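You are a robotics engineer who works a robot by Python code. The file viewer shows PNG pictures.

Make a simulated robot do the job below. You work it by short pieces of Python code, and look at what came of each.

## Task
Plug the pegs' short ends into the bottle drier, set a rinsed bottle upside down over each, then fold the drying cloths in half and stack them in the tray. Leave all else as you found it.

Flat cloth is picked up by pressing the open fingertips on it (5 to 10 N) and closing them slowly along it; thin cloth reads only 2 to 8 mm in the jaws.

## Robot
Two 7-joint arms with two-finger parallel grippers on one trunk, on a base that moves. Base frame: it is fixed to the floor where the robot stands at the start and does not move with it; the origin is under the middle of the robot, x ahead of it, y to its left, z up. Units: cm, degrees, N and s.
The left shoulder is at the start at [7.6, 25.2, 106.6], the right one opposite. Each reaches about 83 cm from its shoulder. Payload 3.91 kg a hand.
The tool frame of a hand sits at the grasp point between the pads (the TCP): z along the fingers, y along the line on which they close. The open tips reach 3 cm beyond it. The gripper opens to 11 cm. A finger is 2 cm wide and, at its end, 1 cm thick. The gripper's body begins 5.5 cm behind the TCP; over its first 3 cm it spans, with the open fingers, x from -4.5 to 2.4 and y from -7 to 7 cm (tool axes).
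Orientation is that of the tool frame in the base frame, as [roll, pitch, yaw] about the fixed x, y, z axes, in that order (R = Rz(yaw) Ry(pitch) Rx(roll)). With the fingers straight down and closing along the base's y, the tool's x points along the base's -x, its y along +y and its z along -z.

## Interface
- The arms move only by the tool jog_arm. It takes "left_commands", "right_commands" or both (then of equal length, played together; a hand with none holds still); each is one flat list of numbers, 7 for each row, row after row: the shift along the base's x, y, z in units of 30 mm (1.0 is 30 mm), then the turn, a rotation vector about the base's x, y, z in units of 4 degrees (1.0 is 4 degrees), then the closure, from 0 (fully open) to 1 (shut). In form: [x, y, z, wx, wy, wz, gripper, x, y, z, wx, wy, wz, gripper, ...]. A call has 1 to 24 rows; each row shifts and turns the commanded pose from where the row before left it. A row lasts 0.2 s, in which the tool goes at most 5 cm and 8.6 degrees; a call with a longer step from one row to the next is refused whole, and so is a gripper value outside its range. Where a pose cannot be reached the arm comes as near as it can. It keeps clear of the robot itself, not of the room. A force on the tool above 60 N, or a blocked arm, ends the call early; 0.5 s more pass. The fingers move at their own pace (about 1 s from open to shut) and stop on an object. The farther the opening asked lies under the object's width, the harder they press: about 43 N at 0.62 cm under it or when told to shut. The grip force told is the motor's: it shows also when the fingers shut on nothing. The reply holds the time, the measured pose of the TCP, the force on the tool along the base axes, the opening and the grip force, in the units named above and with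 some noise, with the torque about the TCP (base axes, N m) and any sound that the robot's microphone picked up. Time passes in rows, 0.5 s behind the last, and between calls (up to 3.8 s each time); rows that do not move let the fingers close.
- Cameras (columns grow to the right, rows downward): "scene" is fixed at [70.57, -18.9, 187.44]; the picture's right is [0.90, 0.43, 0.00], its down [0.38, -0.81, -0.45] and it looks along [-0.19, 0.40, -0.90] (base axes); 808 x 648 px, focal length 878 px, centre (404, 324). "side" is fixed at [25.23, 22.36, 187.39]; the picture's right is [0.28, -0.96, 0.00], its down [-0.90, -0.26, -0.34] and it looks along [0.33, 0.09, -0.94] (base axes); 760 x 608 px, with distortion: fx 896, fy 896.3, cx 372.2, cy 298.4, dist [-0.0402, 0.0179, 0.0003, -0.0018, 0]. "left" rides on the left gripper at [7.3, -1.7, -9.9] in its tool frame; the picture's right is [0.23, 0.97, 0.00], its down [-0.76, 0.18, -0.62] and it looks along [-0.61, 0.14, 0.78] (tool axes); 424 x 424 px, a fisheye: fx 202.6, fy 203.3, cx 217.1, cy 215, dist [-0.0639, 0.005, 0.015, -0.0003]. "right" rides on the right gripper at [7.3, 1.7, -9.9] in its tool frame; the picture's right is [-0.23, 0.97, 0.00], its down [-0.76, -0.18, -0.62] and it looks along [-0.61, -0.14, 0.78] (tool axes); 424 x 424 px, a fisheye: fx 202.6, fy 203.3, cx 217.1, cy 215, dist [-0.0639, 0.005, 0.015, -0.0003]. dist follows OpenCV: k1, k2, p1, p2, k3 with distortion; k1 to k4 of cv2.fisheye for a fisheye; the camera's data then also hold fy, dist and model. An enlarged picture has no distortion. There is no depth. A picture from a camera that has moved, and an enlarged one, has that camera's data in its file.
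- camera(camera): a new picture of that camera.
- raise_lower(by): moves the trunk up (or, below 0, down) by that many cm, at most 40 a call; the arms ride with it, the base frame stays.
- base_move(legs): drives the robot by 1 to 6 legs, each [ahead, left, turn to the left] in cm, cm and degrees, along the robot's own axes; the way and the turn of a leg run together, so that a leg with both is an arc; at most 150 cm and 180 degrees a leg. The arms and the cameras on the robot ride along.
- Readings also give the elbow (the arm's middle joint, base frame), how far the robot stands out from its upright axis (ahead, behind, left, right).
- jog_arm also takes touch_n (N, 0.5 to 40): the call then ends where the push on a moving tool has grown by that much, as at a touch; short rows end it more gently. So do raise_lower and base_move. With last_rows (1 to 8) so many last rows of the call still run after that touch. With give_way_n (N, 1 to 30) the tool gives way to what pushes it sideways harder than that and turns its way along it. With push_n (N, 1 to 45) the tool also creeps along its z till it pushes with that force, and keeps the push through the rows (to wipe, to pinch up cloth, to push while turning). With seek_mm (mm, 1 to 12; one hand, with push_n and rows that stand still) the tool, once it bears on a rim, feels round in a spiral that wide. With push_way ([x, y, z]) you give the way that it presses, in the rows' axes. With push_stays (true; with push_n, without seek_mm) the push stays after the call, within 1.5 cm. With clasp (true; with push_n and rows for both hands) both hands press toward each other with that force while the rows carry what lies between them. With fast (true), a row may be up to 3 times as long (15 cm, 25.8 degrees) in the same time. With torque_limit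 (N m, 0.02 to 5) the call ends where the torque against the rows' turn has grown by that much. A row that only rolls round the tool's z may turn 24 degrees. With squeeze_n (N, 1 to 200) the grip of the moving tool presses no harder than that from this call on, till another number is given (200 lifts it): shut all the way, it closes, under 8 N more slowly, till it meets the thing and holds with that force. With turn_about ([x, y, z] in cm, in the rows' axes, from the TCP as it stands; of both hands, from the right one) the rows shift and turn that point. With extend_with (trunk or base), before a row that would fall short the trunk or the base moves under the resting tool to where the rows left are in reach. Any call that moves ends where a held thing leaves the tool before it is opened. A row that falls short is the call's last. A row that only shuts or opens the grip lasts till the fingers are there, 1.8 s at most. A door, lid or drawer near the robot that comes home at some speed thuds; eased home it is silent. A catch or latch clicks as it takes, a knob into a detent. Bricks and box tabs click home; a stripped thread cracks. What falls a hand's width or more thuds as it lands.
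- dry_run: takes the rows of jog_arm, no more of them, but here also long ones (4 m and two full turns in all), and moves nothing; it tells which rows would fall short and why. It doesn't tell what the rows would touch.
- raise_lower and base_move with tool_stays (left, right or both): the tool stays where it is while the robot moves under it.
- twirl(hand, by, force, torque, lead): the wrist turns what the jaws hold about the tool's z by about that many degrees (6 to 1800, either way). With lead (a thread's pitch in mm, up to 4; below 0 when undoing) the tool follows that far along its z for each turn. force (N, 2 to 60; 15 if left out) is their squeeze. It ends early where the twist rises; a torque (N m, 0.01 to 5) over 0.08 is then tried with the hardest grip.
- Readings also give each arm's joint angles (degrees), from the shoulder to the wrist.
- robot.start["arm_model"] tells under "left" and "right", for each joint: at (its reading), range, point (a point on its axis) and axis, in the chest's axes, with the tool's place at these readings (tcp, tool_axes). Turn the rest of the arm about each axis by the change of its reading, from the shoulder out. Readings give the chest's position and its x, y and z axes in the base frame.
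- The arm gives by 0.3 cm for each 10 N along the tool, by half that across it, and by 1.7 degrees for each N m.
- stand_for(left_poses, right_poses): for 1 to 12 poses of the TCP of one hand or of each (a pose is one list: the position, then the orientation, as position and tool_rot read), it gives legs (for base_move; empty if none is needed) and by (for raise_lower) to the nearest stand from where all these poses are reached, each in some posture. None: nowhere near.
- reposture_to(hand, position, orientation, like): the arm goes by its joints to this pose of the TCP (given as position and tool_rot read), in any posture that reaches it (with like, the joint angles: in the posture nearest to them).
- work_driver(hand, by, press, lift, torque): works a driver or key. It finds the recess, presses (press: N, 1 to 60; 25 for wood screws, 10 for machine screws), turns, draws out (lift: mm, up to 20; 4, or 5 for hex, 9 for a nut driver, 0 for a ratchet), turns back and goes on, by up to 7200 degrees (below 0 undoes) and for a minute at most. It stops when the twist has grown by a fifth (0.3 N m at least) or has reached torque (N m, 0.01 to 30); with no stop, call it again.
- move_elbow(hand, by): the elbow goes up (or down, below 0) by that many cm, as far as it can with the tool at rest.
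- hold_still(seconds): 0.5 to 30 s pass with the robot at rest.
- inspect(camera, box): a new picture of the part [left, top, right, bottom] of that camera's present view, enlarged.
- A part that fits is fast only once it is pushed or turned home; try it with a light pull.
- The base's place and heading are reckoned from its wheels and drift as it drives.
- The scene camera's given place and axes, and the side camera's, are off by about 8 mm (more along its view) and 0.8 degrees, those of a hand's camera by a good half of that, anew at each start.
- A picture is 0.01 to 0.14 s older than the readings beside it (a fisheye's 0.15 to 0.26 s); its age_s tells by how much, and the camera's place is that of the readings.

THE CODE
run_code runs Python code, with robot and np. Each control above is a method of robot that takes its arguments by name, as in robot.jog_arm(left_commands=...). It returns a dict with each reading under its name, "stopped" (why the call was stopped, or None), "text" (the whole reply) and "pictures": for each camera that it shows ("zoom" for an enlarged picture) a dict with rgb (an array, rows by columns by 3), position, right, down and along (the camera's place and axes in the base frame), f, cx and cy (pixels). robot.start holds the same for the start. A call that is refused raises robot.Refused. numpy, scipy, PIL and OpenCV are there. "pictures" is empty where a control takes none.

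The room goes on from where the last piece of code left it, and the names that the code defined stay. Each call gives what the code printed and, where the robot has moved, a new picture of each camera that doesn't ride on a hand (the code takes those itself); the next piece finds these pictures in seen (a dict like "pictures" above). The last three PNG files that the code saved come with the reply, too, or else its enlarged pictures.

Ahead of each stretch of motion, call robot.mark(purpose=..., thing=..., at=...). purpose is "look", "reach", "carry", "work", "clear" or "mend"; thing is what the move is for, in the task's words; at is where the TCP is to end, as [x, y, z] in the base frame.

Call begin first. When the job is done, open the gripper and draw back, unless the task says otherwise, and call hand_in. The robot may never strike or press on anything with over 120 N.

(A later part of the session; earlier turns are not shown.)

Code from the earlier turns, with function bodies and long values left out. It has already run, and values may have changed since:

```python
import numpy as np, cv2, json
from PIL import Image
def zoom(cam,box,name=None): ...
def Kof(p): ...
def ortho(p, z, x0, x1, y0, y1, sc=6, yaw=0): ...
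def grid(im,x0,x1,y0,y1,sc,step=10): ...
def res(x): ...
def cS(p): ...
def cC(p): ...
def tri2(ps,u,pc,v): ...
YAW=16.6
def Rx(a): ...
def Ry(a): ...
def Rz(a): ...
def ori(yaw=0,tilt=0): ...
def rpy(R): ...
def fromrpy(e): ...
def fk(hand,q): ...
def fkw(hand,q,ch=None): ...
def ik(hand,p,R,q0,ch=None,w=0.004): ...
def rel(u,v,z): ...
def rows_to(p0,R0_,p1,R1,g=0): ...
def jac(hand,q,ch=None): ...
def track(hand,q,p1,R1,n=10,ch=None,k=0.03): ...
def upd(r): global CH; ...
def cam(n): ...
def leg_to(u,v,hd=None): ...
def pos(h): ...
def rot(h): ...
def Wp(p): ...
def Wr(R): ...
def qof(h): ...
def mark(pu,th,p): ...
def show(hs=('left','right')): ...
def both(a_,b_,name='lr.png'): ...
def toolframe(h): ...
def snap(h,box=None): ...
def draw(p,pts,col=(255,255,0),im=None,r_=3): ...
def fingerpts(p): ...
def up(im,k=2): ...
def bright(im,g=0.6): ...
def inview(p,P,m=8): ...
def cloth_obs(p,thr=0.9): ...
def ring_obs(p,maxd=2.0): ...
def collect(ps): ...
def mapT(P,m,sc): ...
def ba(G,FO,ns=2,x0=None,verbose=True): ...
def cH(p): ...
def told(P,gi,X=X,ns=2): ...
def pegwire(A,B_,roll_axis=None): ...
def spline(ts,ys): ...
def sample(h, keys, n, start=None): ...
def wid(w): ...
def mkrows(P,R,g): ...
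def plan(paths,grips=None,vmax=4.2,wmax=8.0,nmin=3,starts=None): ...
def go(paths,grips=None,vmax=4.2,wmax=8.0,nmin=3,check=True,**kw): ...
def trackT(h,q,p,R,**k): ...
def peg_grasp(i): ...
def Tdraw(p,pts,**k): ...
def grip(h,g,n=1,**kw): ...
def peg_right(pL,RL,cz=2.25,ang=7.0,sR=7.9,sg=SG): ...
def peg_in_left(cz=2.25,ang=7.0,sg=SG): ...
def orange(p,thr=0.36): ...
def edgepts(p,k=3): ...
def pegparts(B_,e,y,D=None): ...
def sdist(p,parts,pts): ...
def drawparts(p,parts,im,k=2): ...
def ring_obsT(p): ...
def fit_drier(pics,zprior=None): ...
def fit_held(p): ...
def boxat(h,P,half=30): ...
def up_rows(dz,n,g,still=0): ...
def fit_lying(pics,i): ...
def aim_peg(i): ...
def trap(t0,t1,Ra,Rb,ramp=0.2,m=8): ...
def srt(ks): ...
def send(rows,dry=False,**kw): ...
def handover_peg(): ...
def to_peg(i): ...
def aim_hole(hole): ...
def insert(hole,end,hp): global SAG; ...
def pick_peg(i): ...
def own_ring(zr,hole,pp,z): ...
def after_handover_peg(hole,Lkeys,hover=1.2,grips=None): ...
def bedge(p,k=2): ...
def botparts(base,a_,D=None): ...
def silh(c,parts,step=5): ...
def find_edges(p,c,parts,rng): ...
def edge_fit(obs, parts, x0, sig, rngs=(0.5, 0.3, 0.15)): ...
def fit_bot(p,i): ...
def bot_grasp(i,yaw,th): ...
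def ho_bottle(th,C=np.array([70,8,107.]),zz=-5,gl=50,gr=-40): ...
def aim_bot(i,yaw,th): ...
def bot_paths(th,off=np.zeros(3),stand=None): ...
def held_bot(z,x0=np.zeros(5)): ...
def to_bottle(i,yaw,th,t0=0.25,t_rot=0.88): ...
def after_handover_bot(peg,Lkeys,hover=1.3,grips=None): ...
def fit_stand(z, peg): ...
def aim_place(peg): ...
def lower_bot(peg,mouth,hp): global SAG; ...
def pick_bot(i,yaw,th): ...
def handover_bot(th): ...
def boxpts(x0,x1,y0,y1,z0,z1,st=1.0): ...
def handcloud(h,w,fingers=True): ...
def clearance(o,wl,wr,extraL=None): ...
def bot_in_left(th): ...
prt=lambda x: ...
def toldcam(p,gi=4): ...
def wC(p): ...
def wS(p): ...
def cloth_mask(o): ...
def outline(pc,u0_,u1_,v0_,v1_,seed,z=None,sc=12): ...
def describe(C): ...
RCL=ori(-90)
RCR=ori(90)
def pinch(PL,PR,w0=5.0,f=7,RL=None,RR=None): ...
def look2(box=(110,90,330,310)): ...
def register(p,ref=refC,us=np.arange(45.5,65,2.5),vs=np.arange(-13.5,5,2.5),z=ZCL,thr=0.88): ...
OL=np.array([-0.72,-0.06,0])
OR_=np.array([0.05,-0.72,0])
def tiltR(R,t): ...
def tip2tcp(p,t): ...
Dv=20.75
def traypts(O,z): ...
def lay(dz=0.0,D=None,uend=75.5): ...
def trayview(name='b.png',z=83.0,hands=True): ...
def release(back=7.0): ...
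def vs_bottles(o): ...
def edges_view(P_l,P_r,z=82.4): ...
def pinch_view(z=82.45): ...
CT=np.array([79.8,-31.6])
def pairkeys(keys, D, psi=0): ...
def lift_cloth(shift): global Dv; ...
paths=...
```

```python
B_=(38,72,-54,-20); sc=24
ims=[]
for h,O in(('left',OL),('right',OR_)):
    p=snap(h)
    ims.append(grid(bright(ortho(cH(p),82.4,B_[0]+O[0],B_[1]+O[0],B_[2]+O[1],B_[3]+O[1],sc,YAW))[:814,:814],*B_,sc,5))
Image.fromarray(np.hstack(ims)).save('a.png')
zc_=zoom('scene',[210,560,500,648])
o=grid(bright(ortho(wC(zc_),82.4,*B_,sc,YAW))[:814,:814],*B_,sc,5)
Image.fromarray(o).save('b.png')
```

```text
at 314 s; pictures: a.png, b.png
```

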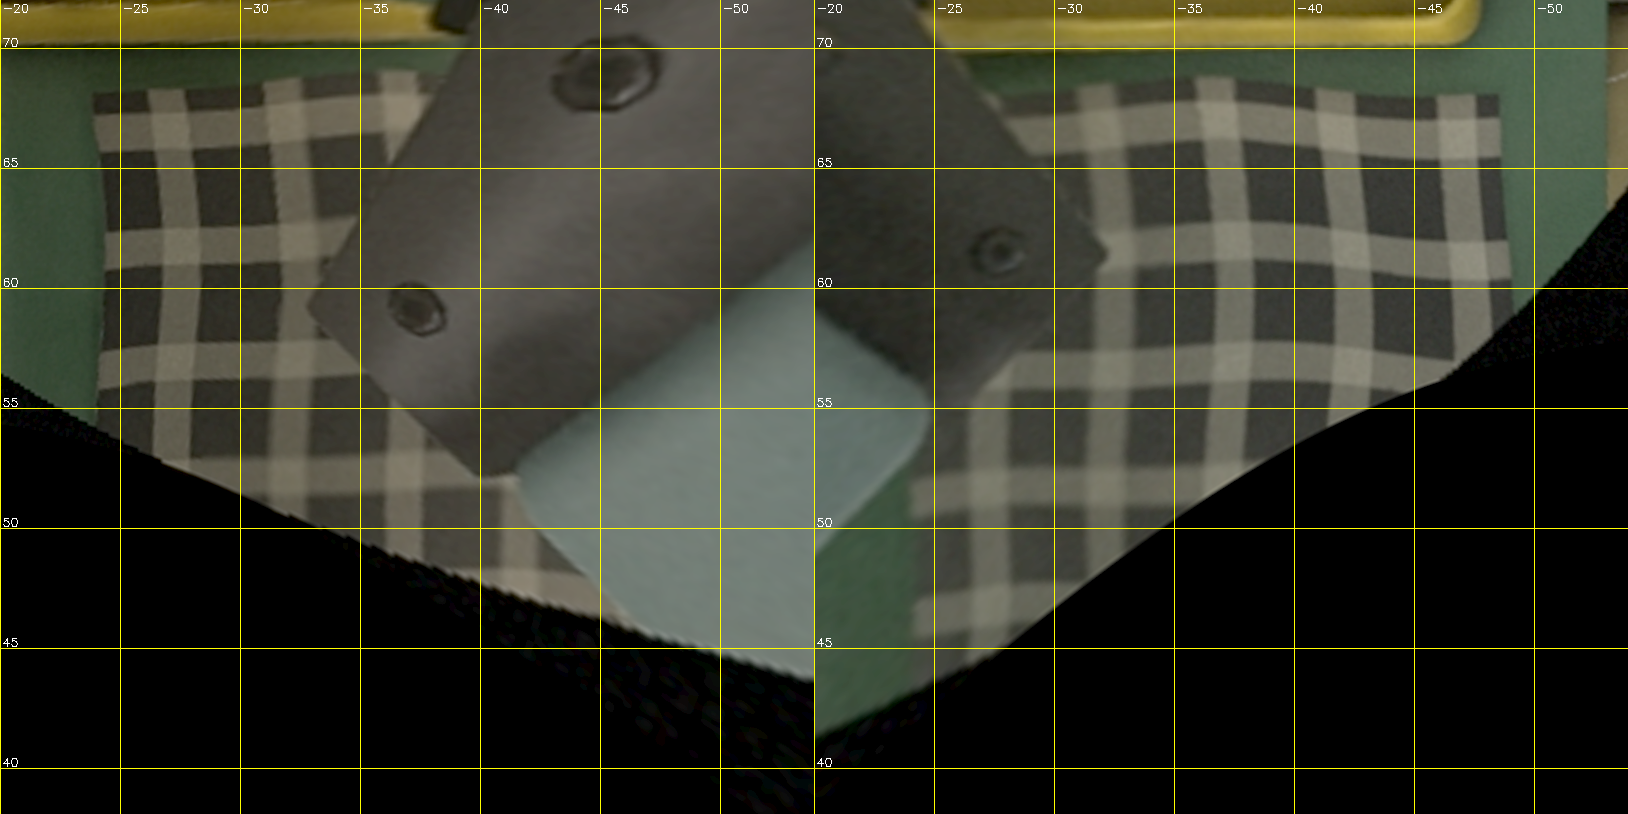

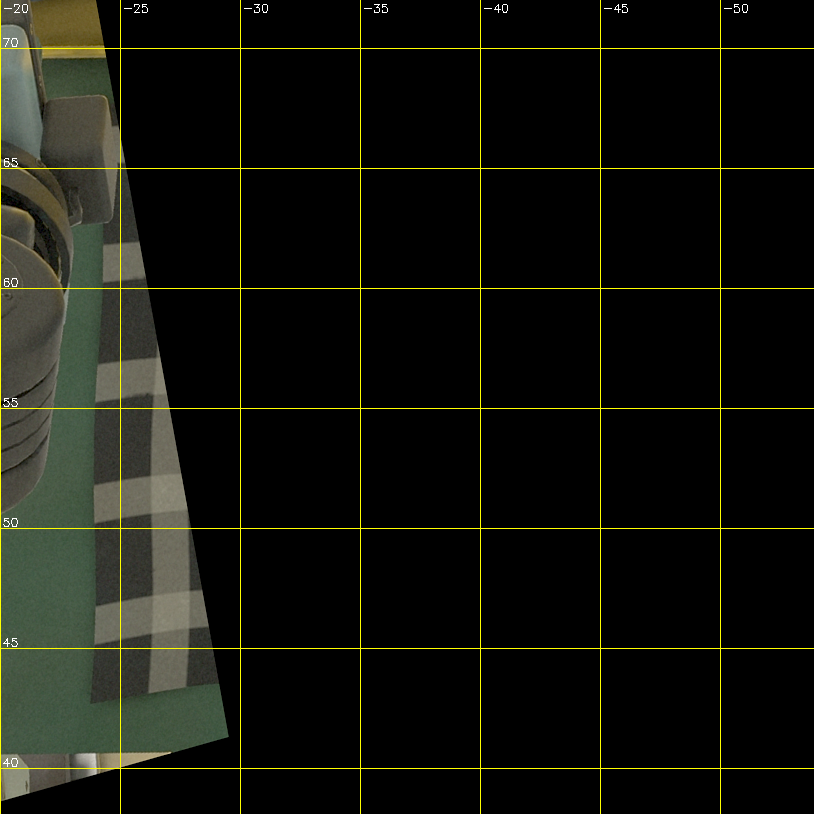

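```python
PL=np.array([55.9,-26.5,85.35])+OL; PR=np.array([55.6,-46.7,85.35])+OR_
paths={'left':[(0.5,(pos('left')+PL)/2+[0,0,3.5],None),(1,PL+[0,0,3.5],RCL)],'right':[(0.5,(pos('right')+PR)/2+[0,0,3.5],None),(1,PR+[0,0,3.5],RCR)]}
gr={'left':[(0,wid(4.2))],'right':[(0,wid(4.2))]}
o=plan(paths,gr,nmin=9)
print(len(o['left'][2]), np.round(o['left'][0],1), [np.round(r.apply([0,0,1]),2) for r in o['left'][1]])
print(send({h:v[2] for h,v in o.items()},dry=True)); print(clearance(o,4.2,4.2).round(1))
```

```text
9 [[ 69.  -22.4  95.4]
 [ 68.4 -22.6  95.3]
 [ 66.9 -23.1  95. ]
 [ 64.9 -23.7  94.6]
 [ 62.9 -24.2  94.1]
 [ 61.2 -24.7  93.5]
 [ 59.3 -25.3  92.2]
 [ 57.3 -25.9  90.7]
 [ 55.8 -26.4  89.4]
 [ 55.2 -26.6  88.8]] [array([ 0.58,  0.05, -0.82]), array([ 0.56,  0.05, -0.83]), array([ 0.51,  0.04, -0.86]), array([ 0.44,  0.03, -0.9 ]), array([ 0.35,  0.02, -0.94]), array([ 0.25,  0.02, -0.97]), array([ 0.16,  0.01, -0.99]), array([ 0.08,  0.  , -1.  ]), array([ 0.02,  0.  , -1.  ]), array([ 0., -0., -1.])]
every row is in reach
[11.8 11.8 11.8 11.8 11.8 11.8 11.8 11.8 11.9 11.9]
at 314 s; pictures: scene, side
```

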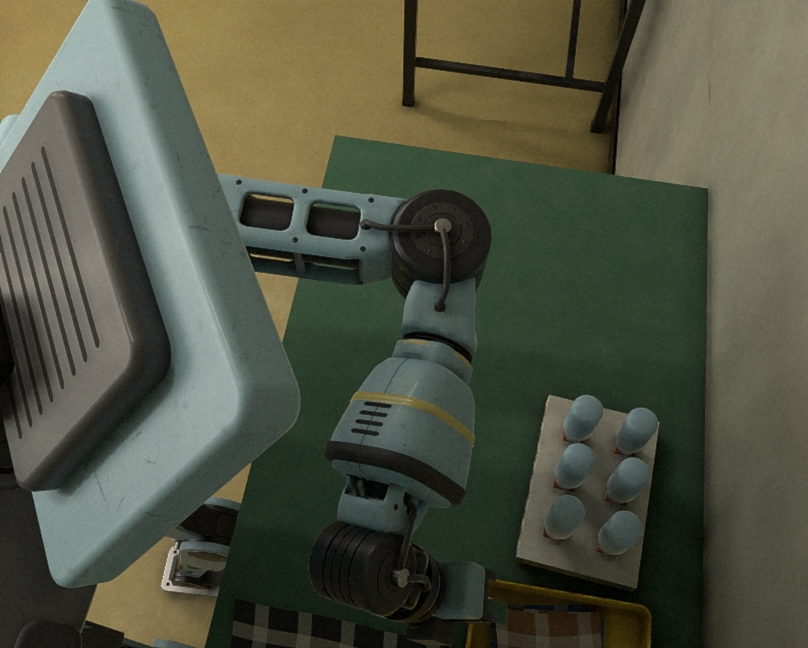

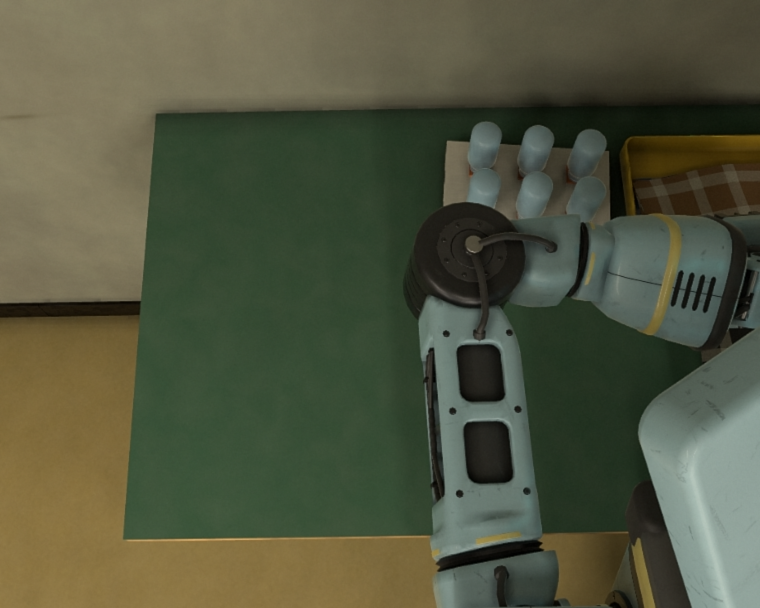

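```python
mark('reach','drying cloth',PR+[0,0,3.5])
go(paths,gr,nmin=10); show()
res=edges_view(PL,PR); print(res)
```

```text
left [ 55.16 -26.61  88.84] z [-0. -0. -1.] w 4.21 gf 0.0 F [ 0.43  0.39 -0.1 ] q [103.   5. -90. 107.  77. -92.  12.] el [ 59.   4. 107.]
right [ 55.66 -47.35  88.85] z [ 0. -0. -1.] w 4.21 gf 0.0 F [0.18 0.26 0.3 ] q [ 97.  65. -84. 135.  77. -88. -20.] el [ 42. -75. 110.]
stopped None chest [ 24.53 -20.89 115.64] t 316.7
left near/far [[42.75, 67.39], [42.75, 67.22]] mid [55.07 54.98] side edge -23.95 hand [ 55.16 -26.61  88.84]
right near/far [[43.15, 68.04], [43.08, 67.83]] mid [55.6  55.45] side edge -50.17 hand [ 55.66 -47.35  88.85]
[(np.float64(55.072857142857146), np.float64(-23.95285714285714)), (np.float64(55.596428571428575), np.float64(-50.17))]
at 317 s; pictures: scene, side, a.png
```

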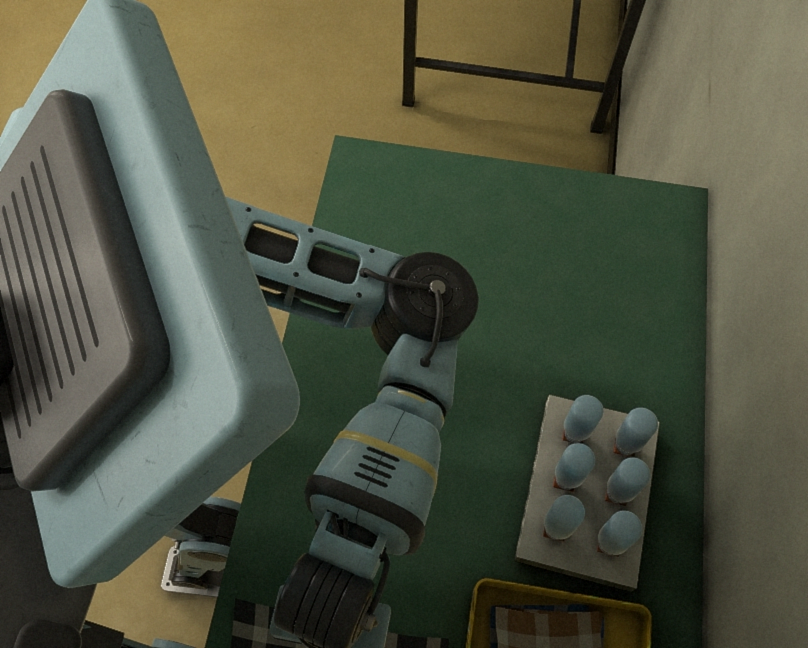

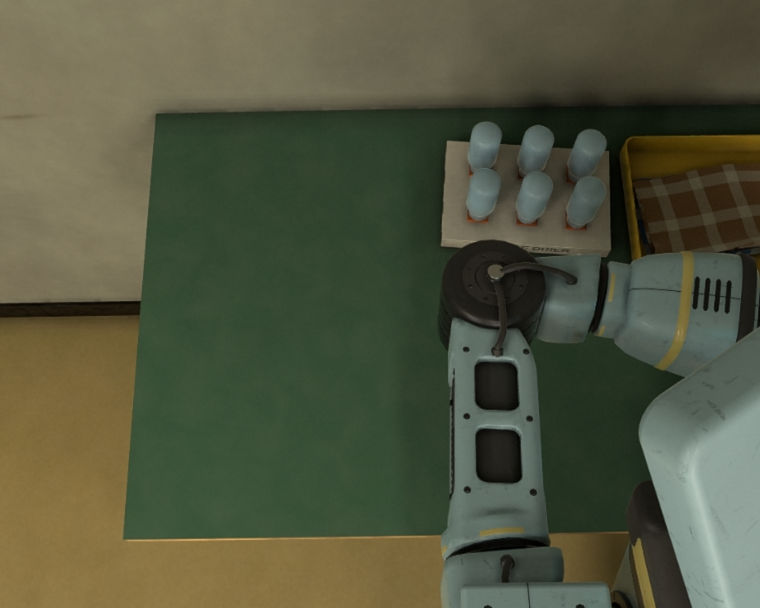

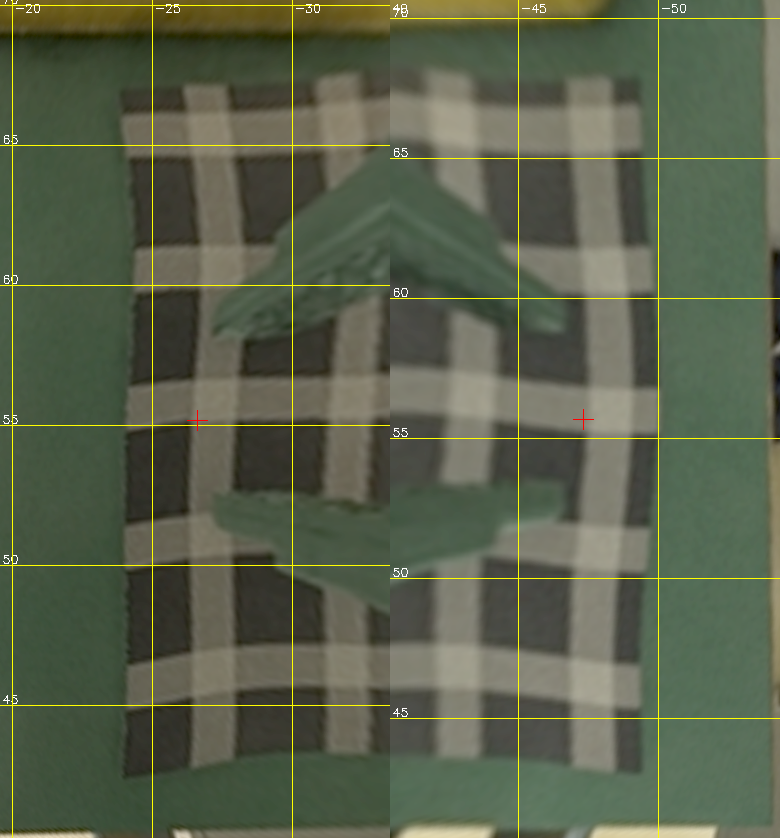

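```python
PL=np.array([55.1,-26.5,85.35]); PR=np.array([55.4,-47.6,85.35])
pinch(PL,PR,w0=4.2,RL=RCL,RR=RCR)
pinch_view()
```

```text
left [ 55.15 -26.46  85.27] z [ 0. -0. -1.] w 4.21 gf 0.5 F [0.7  0.94 7.4 ] q [100.   5. -94. 106.  73. -90.  11.] el [ 58.   4. 105.]
right [ 55.41 -47.64  85.45] z [ 0.01 -0.   -1.  ] w 4.21 gf 0.1 F [-0.52 -0.68  8.8 ] q [ 92.  65. -86. 134.  71. -84. -21.] el [ 42. -75. 108.]
stopped None chest [ 24.45 -20.83 115.68] t 319.1
left [ 55.17 -26.52  85.27] z [-0.  0. -1.] w 0.22 gf 42.9 F [0.23 0.77 7.3 ] q [ 99.   5. -93. 105.  73. -90.  11.] el [ 58.   4. 105.]
right [ 55.38 -47.59  85.45] z [-0.  0. -1.] w 0.22 gf 42.8 F [ 0.4  -0.75  7.4 ] q [ 92.  65. -86. 134.  71. -84. -21.] el [ 42. -75. 108.]
stopped None chest [ 24.47 -20.84 115.67] t 323.7
left far 10.67 near 11.08
right far 11.08 near 10.69
at 324 s; pictures: scene, side, b.png
```

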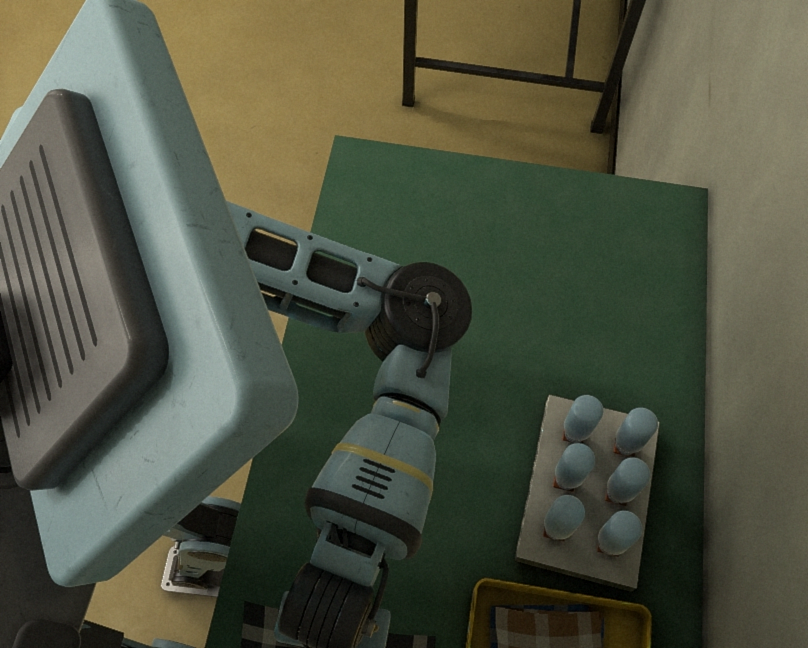

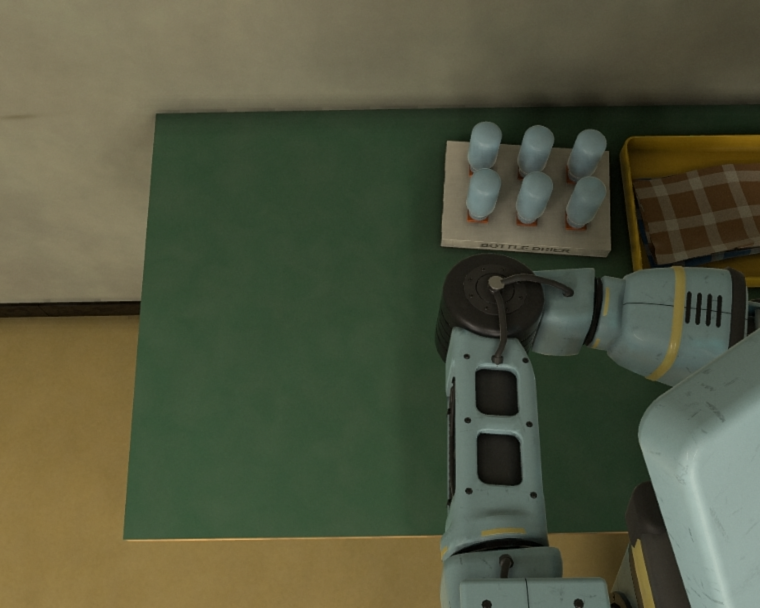

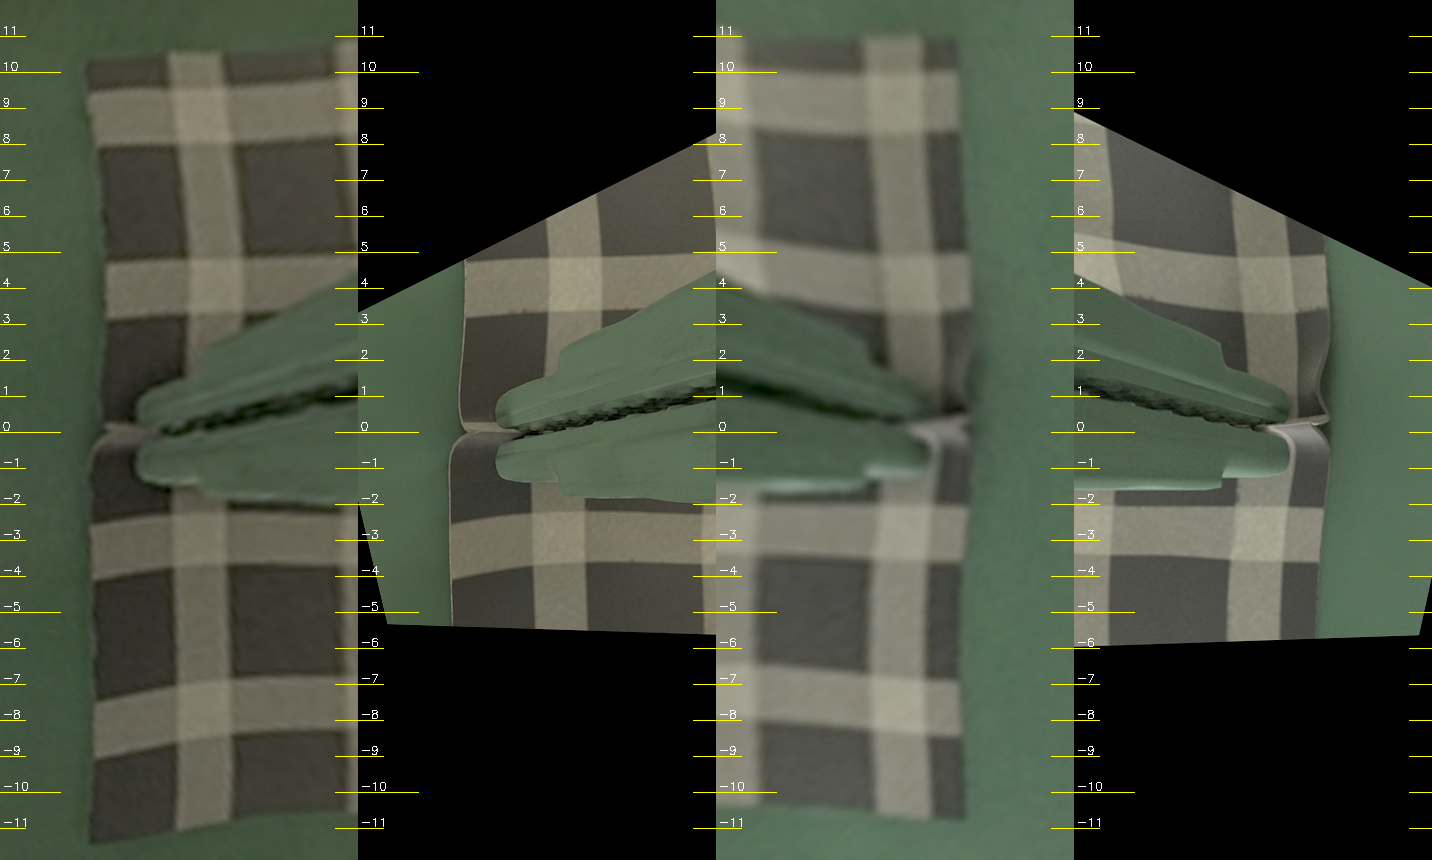

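```python
lift_cloth(np.array([1.0,1.0,15.5])); show()
look2((70,50,370,350))
```

```text
D 21.025700731533593
left [ 56.14 -25.46 100.5 ] z [-0. -0. -1.] w 0.22 gf 43.4 F [ 0.1  -1.07 -0.1 ] q [115.   6. -81. 108.  92. -98.  12.] el [ 60.   5. 115.]
right [ 56.41 -46.64 100.72] z [-0.  0. -1.] w 0.22 gf 43.4 F [-0.06  0.85  0.  ] q [ 110.   63.  -72.  134.   97. -100.  -18.] el [ 44. -74. 114.]
stopped None chest [ 24.55 -20.9  115.53] t 326.8
at 327 s; pictures: scene, side, a.png
```

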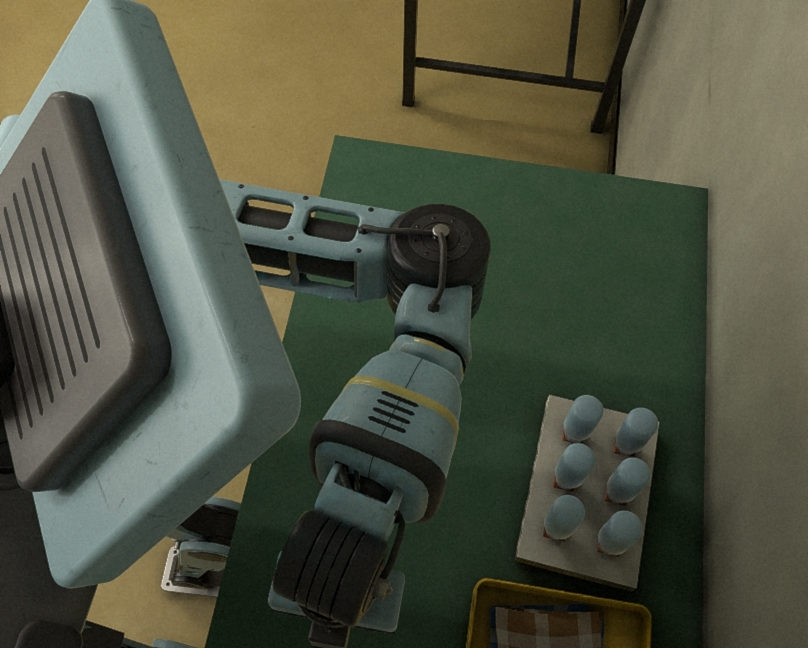

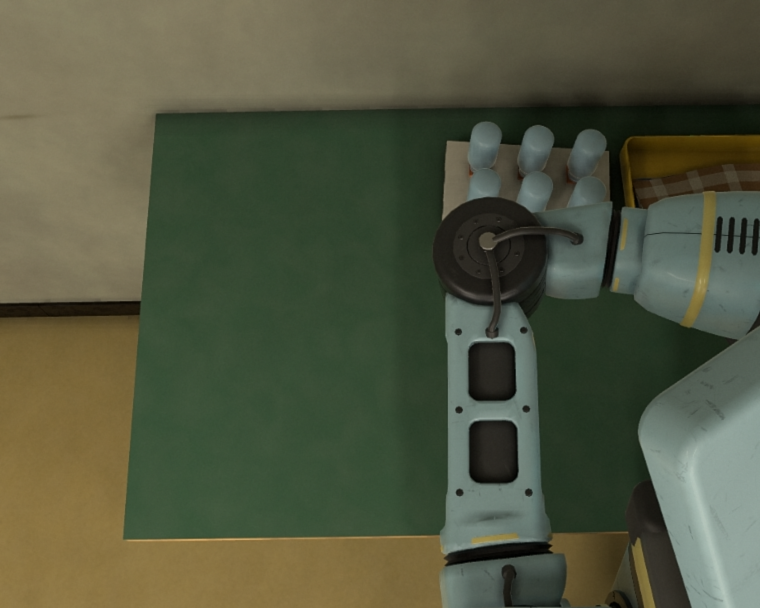

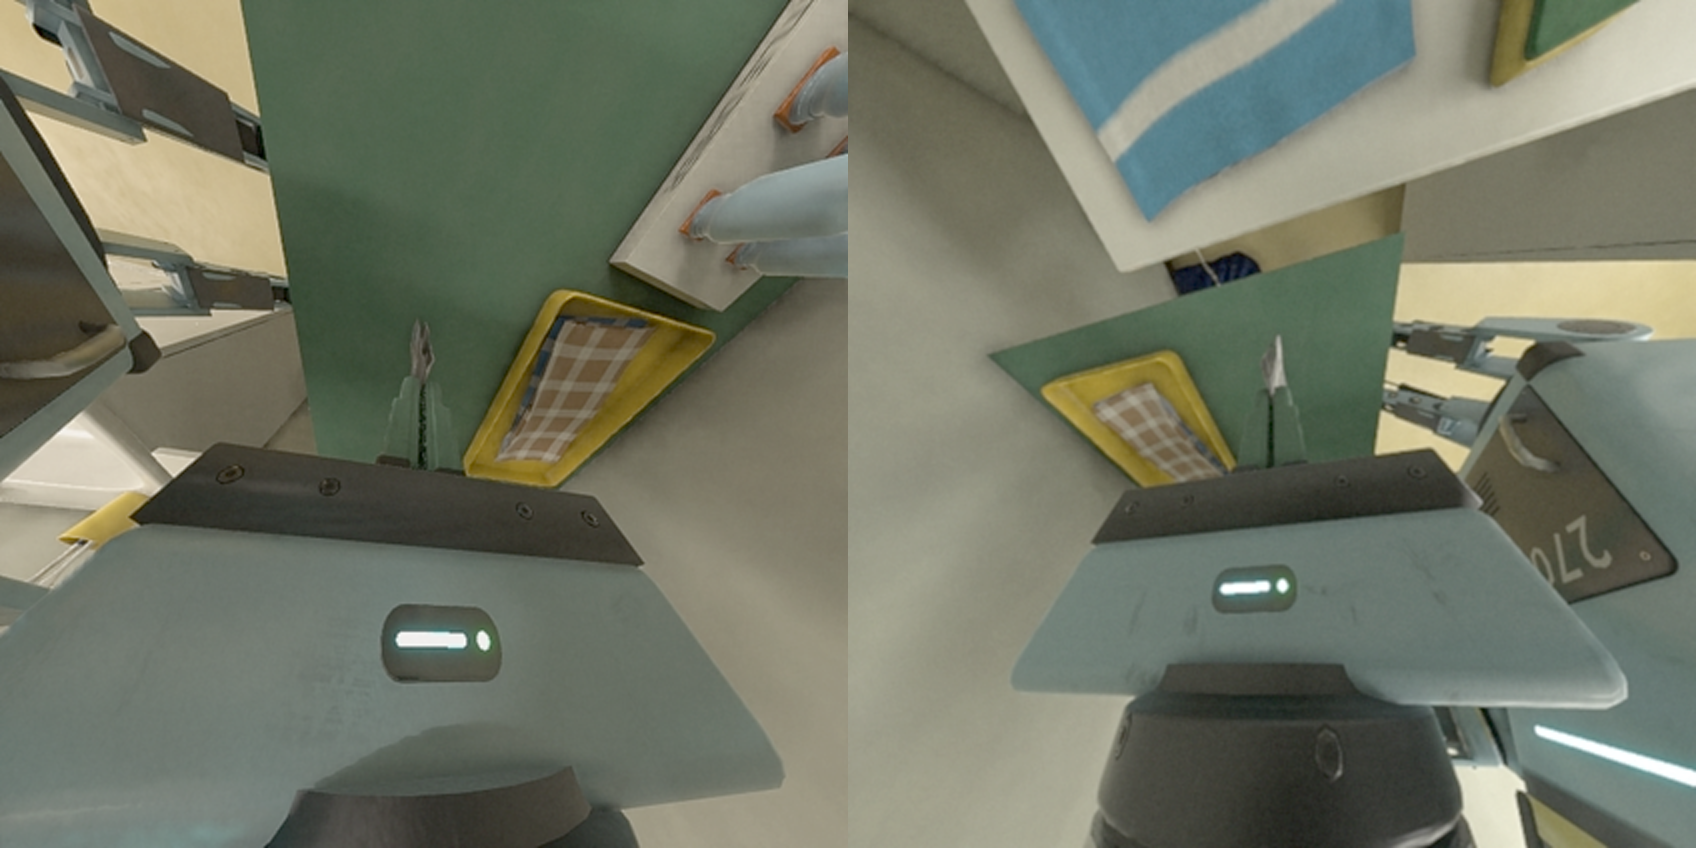

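```python
paths=pairkeys([(0.27,61,-34.8,99.6,9,0),(0.6,74,CT[1]-0.3,100.3,23,3),(1,86.8,CT[1],96.4,35,4.5)],Dv)
o=plan(paths,nmin=17); print(len(o['left'][2]),vs_bottles(o), np.linalg.norm(o['left'][0]-o['right'][0],axis=1).round(2))
assert min(vs_bottles(o).values())>2.5
mark('carry','drying cloth',paths['right'][-1][1])
go(paths,nmin=17); show()
look2((70,50,370,350)); trayview(hands=False)
```

```text
17 {'left': np.float64(7.2), 'right': np.float64(26.6)} [21.18 21.17 21.14 21.1  21.06 21.03 21.02 21.03 21.04 21.06 21.08 21.08 21.09 21.09 21.09 21.09 21.1  21.1 ]
left [ 83.58 -21.09  98.8 ] z [ 0.57  0.05 -0.82] w 0.22 gf 43.3 F [ 0.39 -0.43 -0.5 ] q [117.   8. -92.  79.  57. -80. -11.] el [ 60.   6. 115.]
right [ 85.92 -42.04  98.79] z [ 0.57  0.04 -0.82] w 0.22 gf 43.1 F [ 0.2   0.67 -0.4 ] q [106.  39. -77.  92.  57. -74. -41.] el [ 54. -65. 111.]
stopped None chest [ 24.52 -20.86 115.72] t 330.7
at 332 s; pictures: scene, side, a.png, b.png
```

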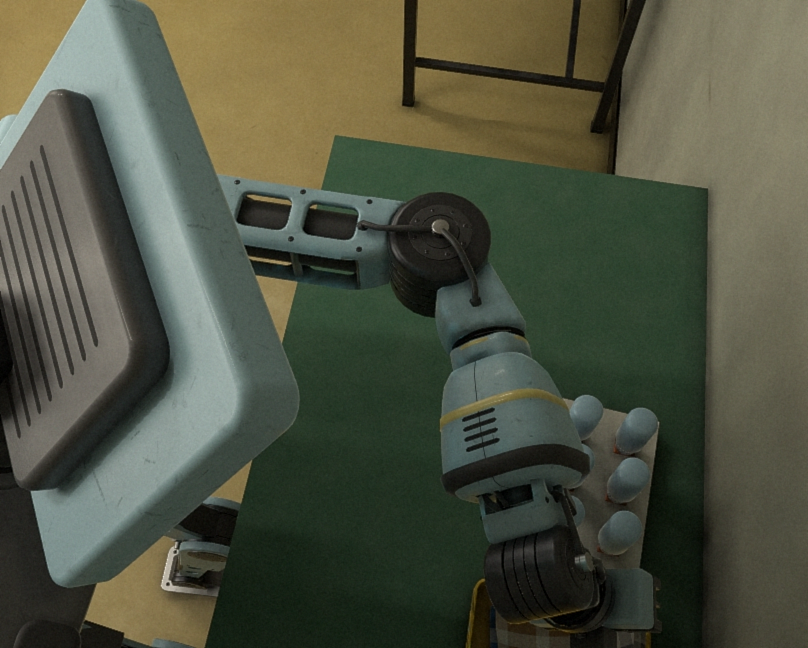

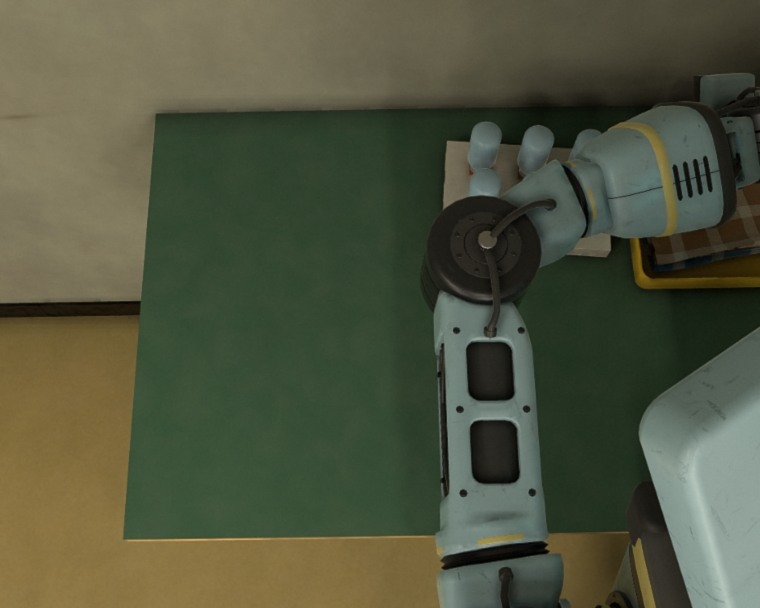

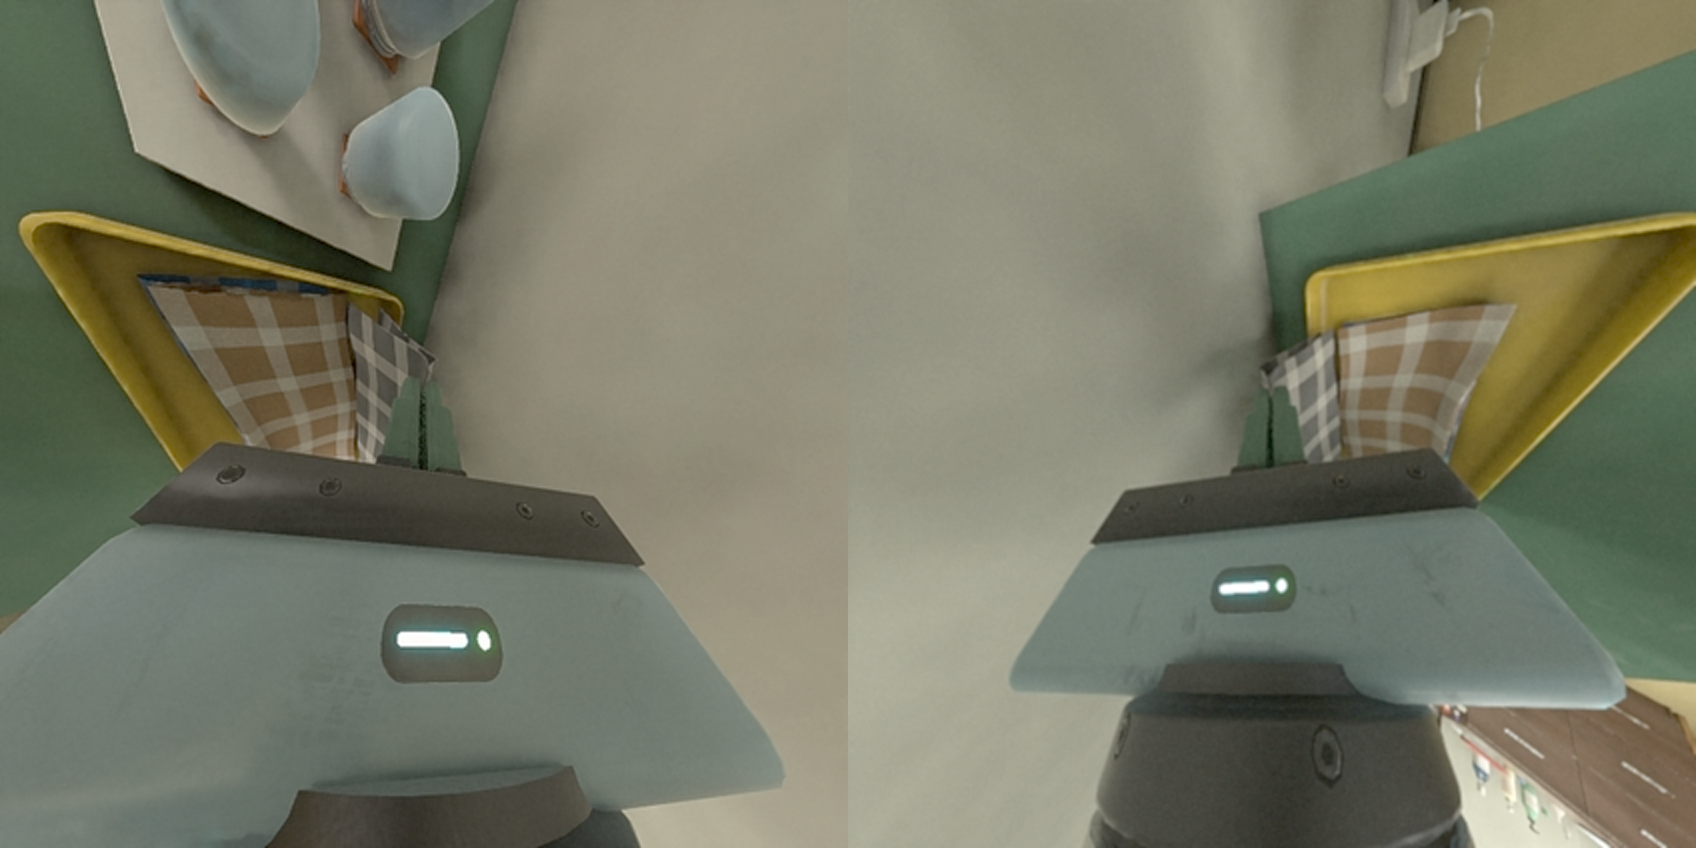

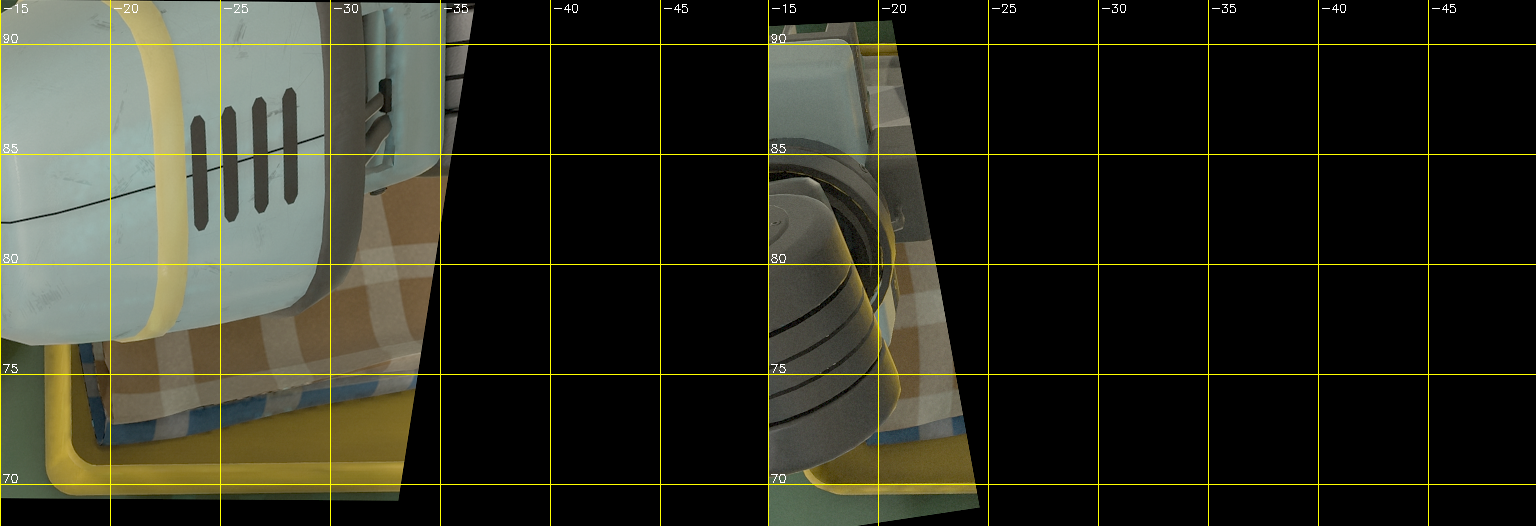

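```python
a1=snap('left',[170,135,240,205]); a2=snap('right',[195,140,265,210]); Image.fromarray(np.hstack([up(bright(x['rgb'])) for x in(a1,a2)])).save('a.png')
```

```text
at 336 s; pictures: a.png
```

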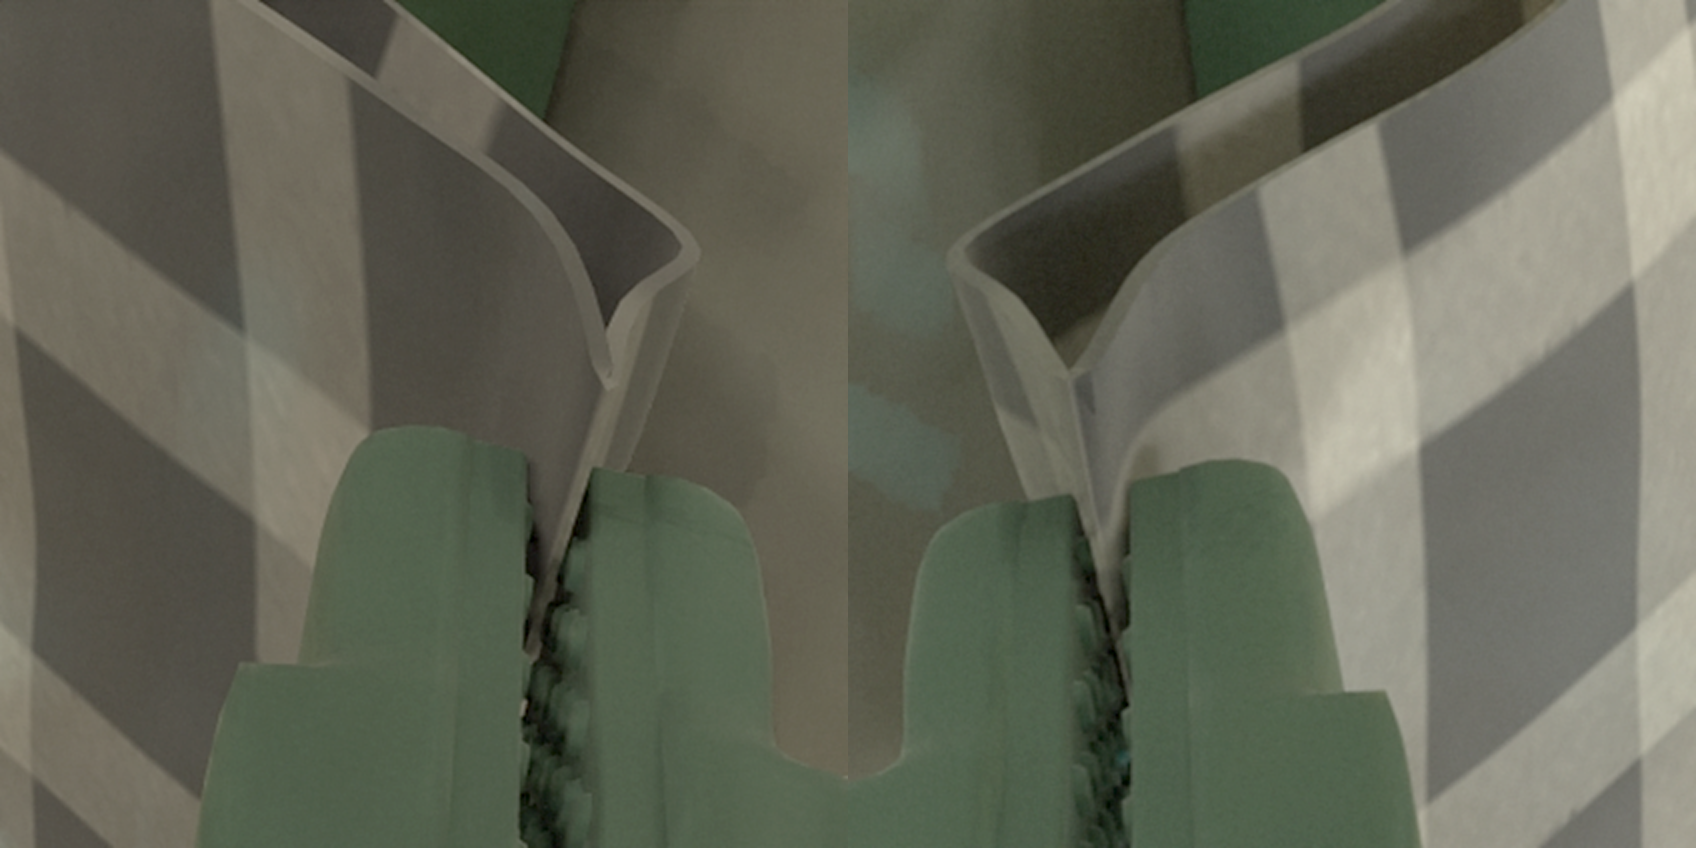

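```python
a1=snap('left',[150,115,240,205]); a2=snap('right',[190,115,280,205]); Image.fromarray(np.hstack([up(bright(x['rgb'])) for x in(a1,a2)])).save('a.png')
```

```text
at 339 s; pictures: a.png
```

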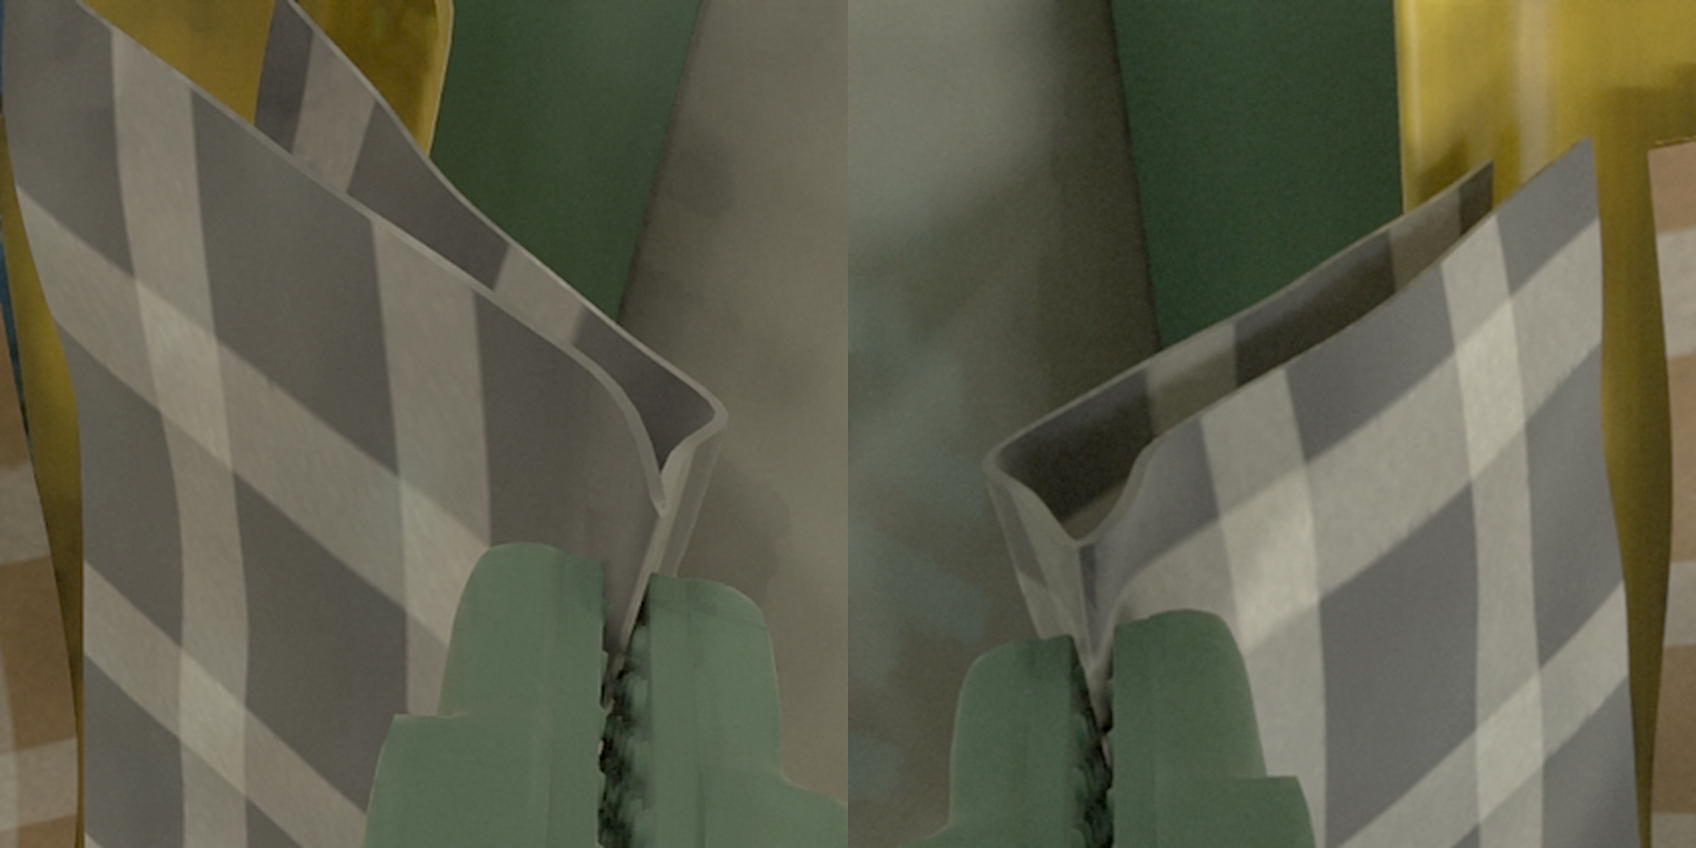

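```python
a1=snap('left',[130,90,240,200]); a2=snap('right',[190,100,300,210]); Image.fromarray(np.hstack([up(bright(x['rgb'])) for x in(a1,a2)])).save('a.png'); print(a1['rgb'].shape)
```

```text
(424, 424, 3)
at 343 s; pictures: a.png
```

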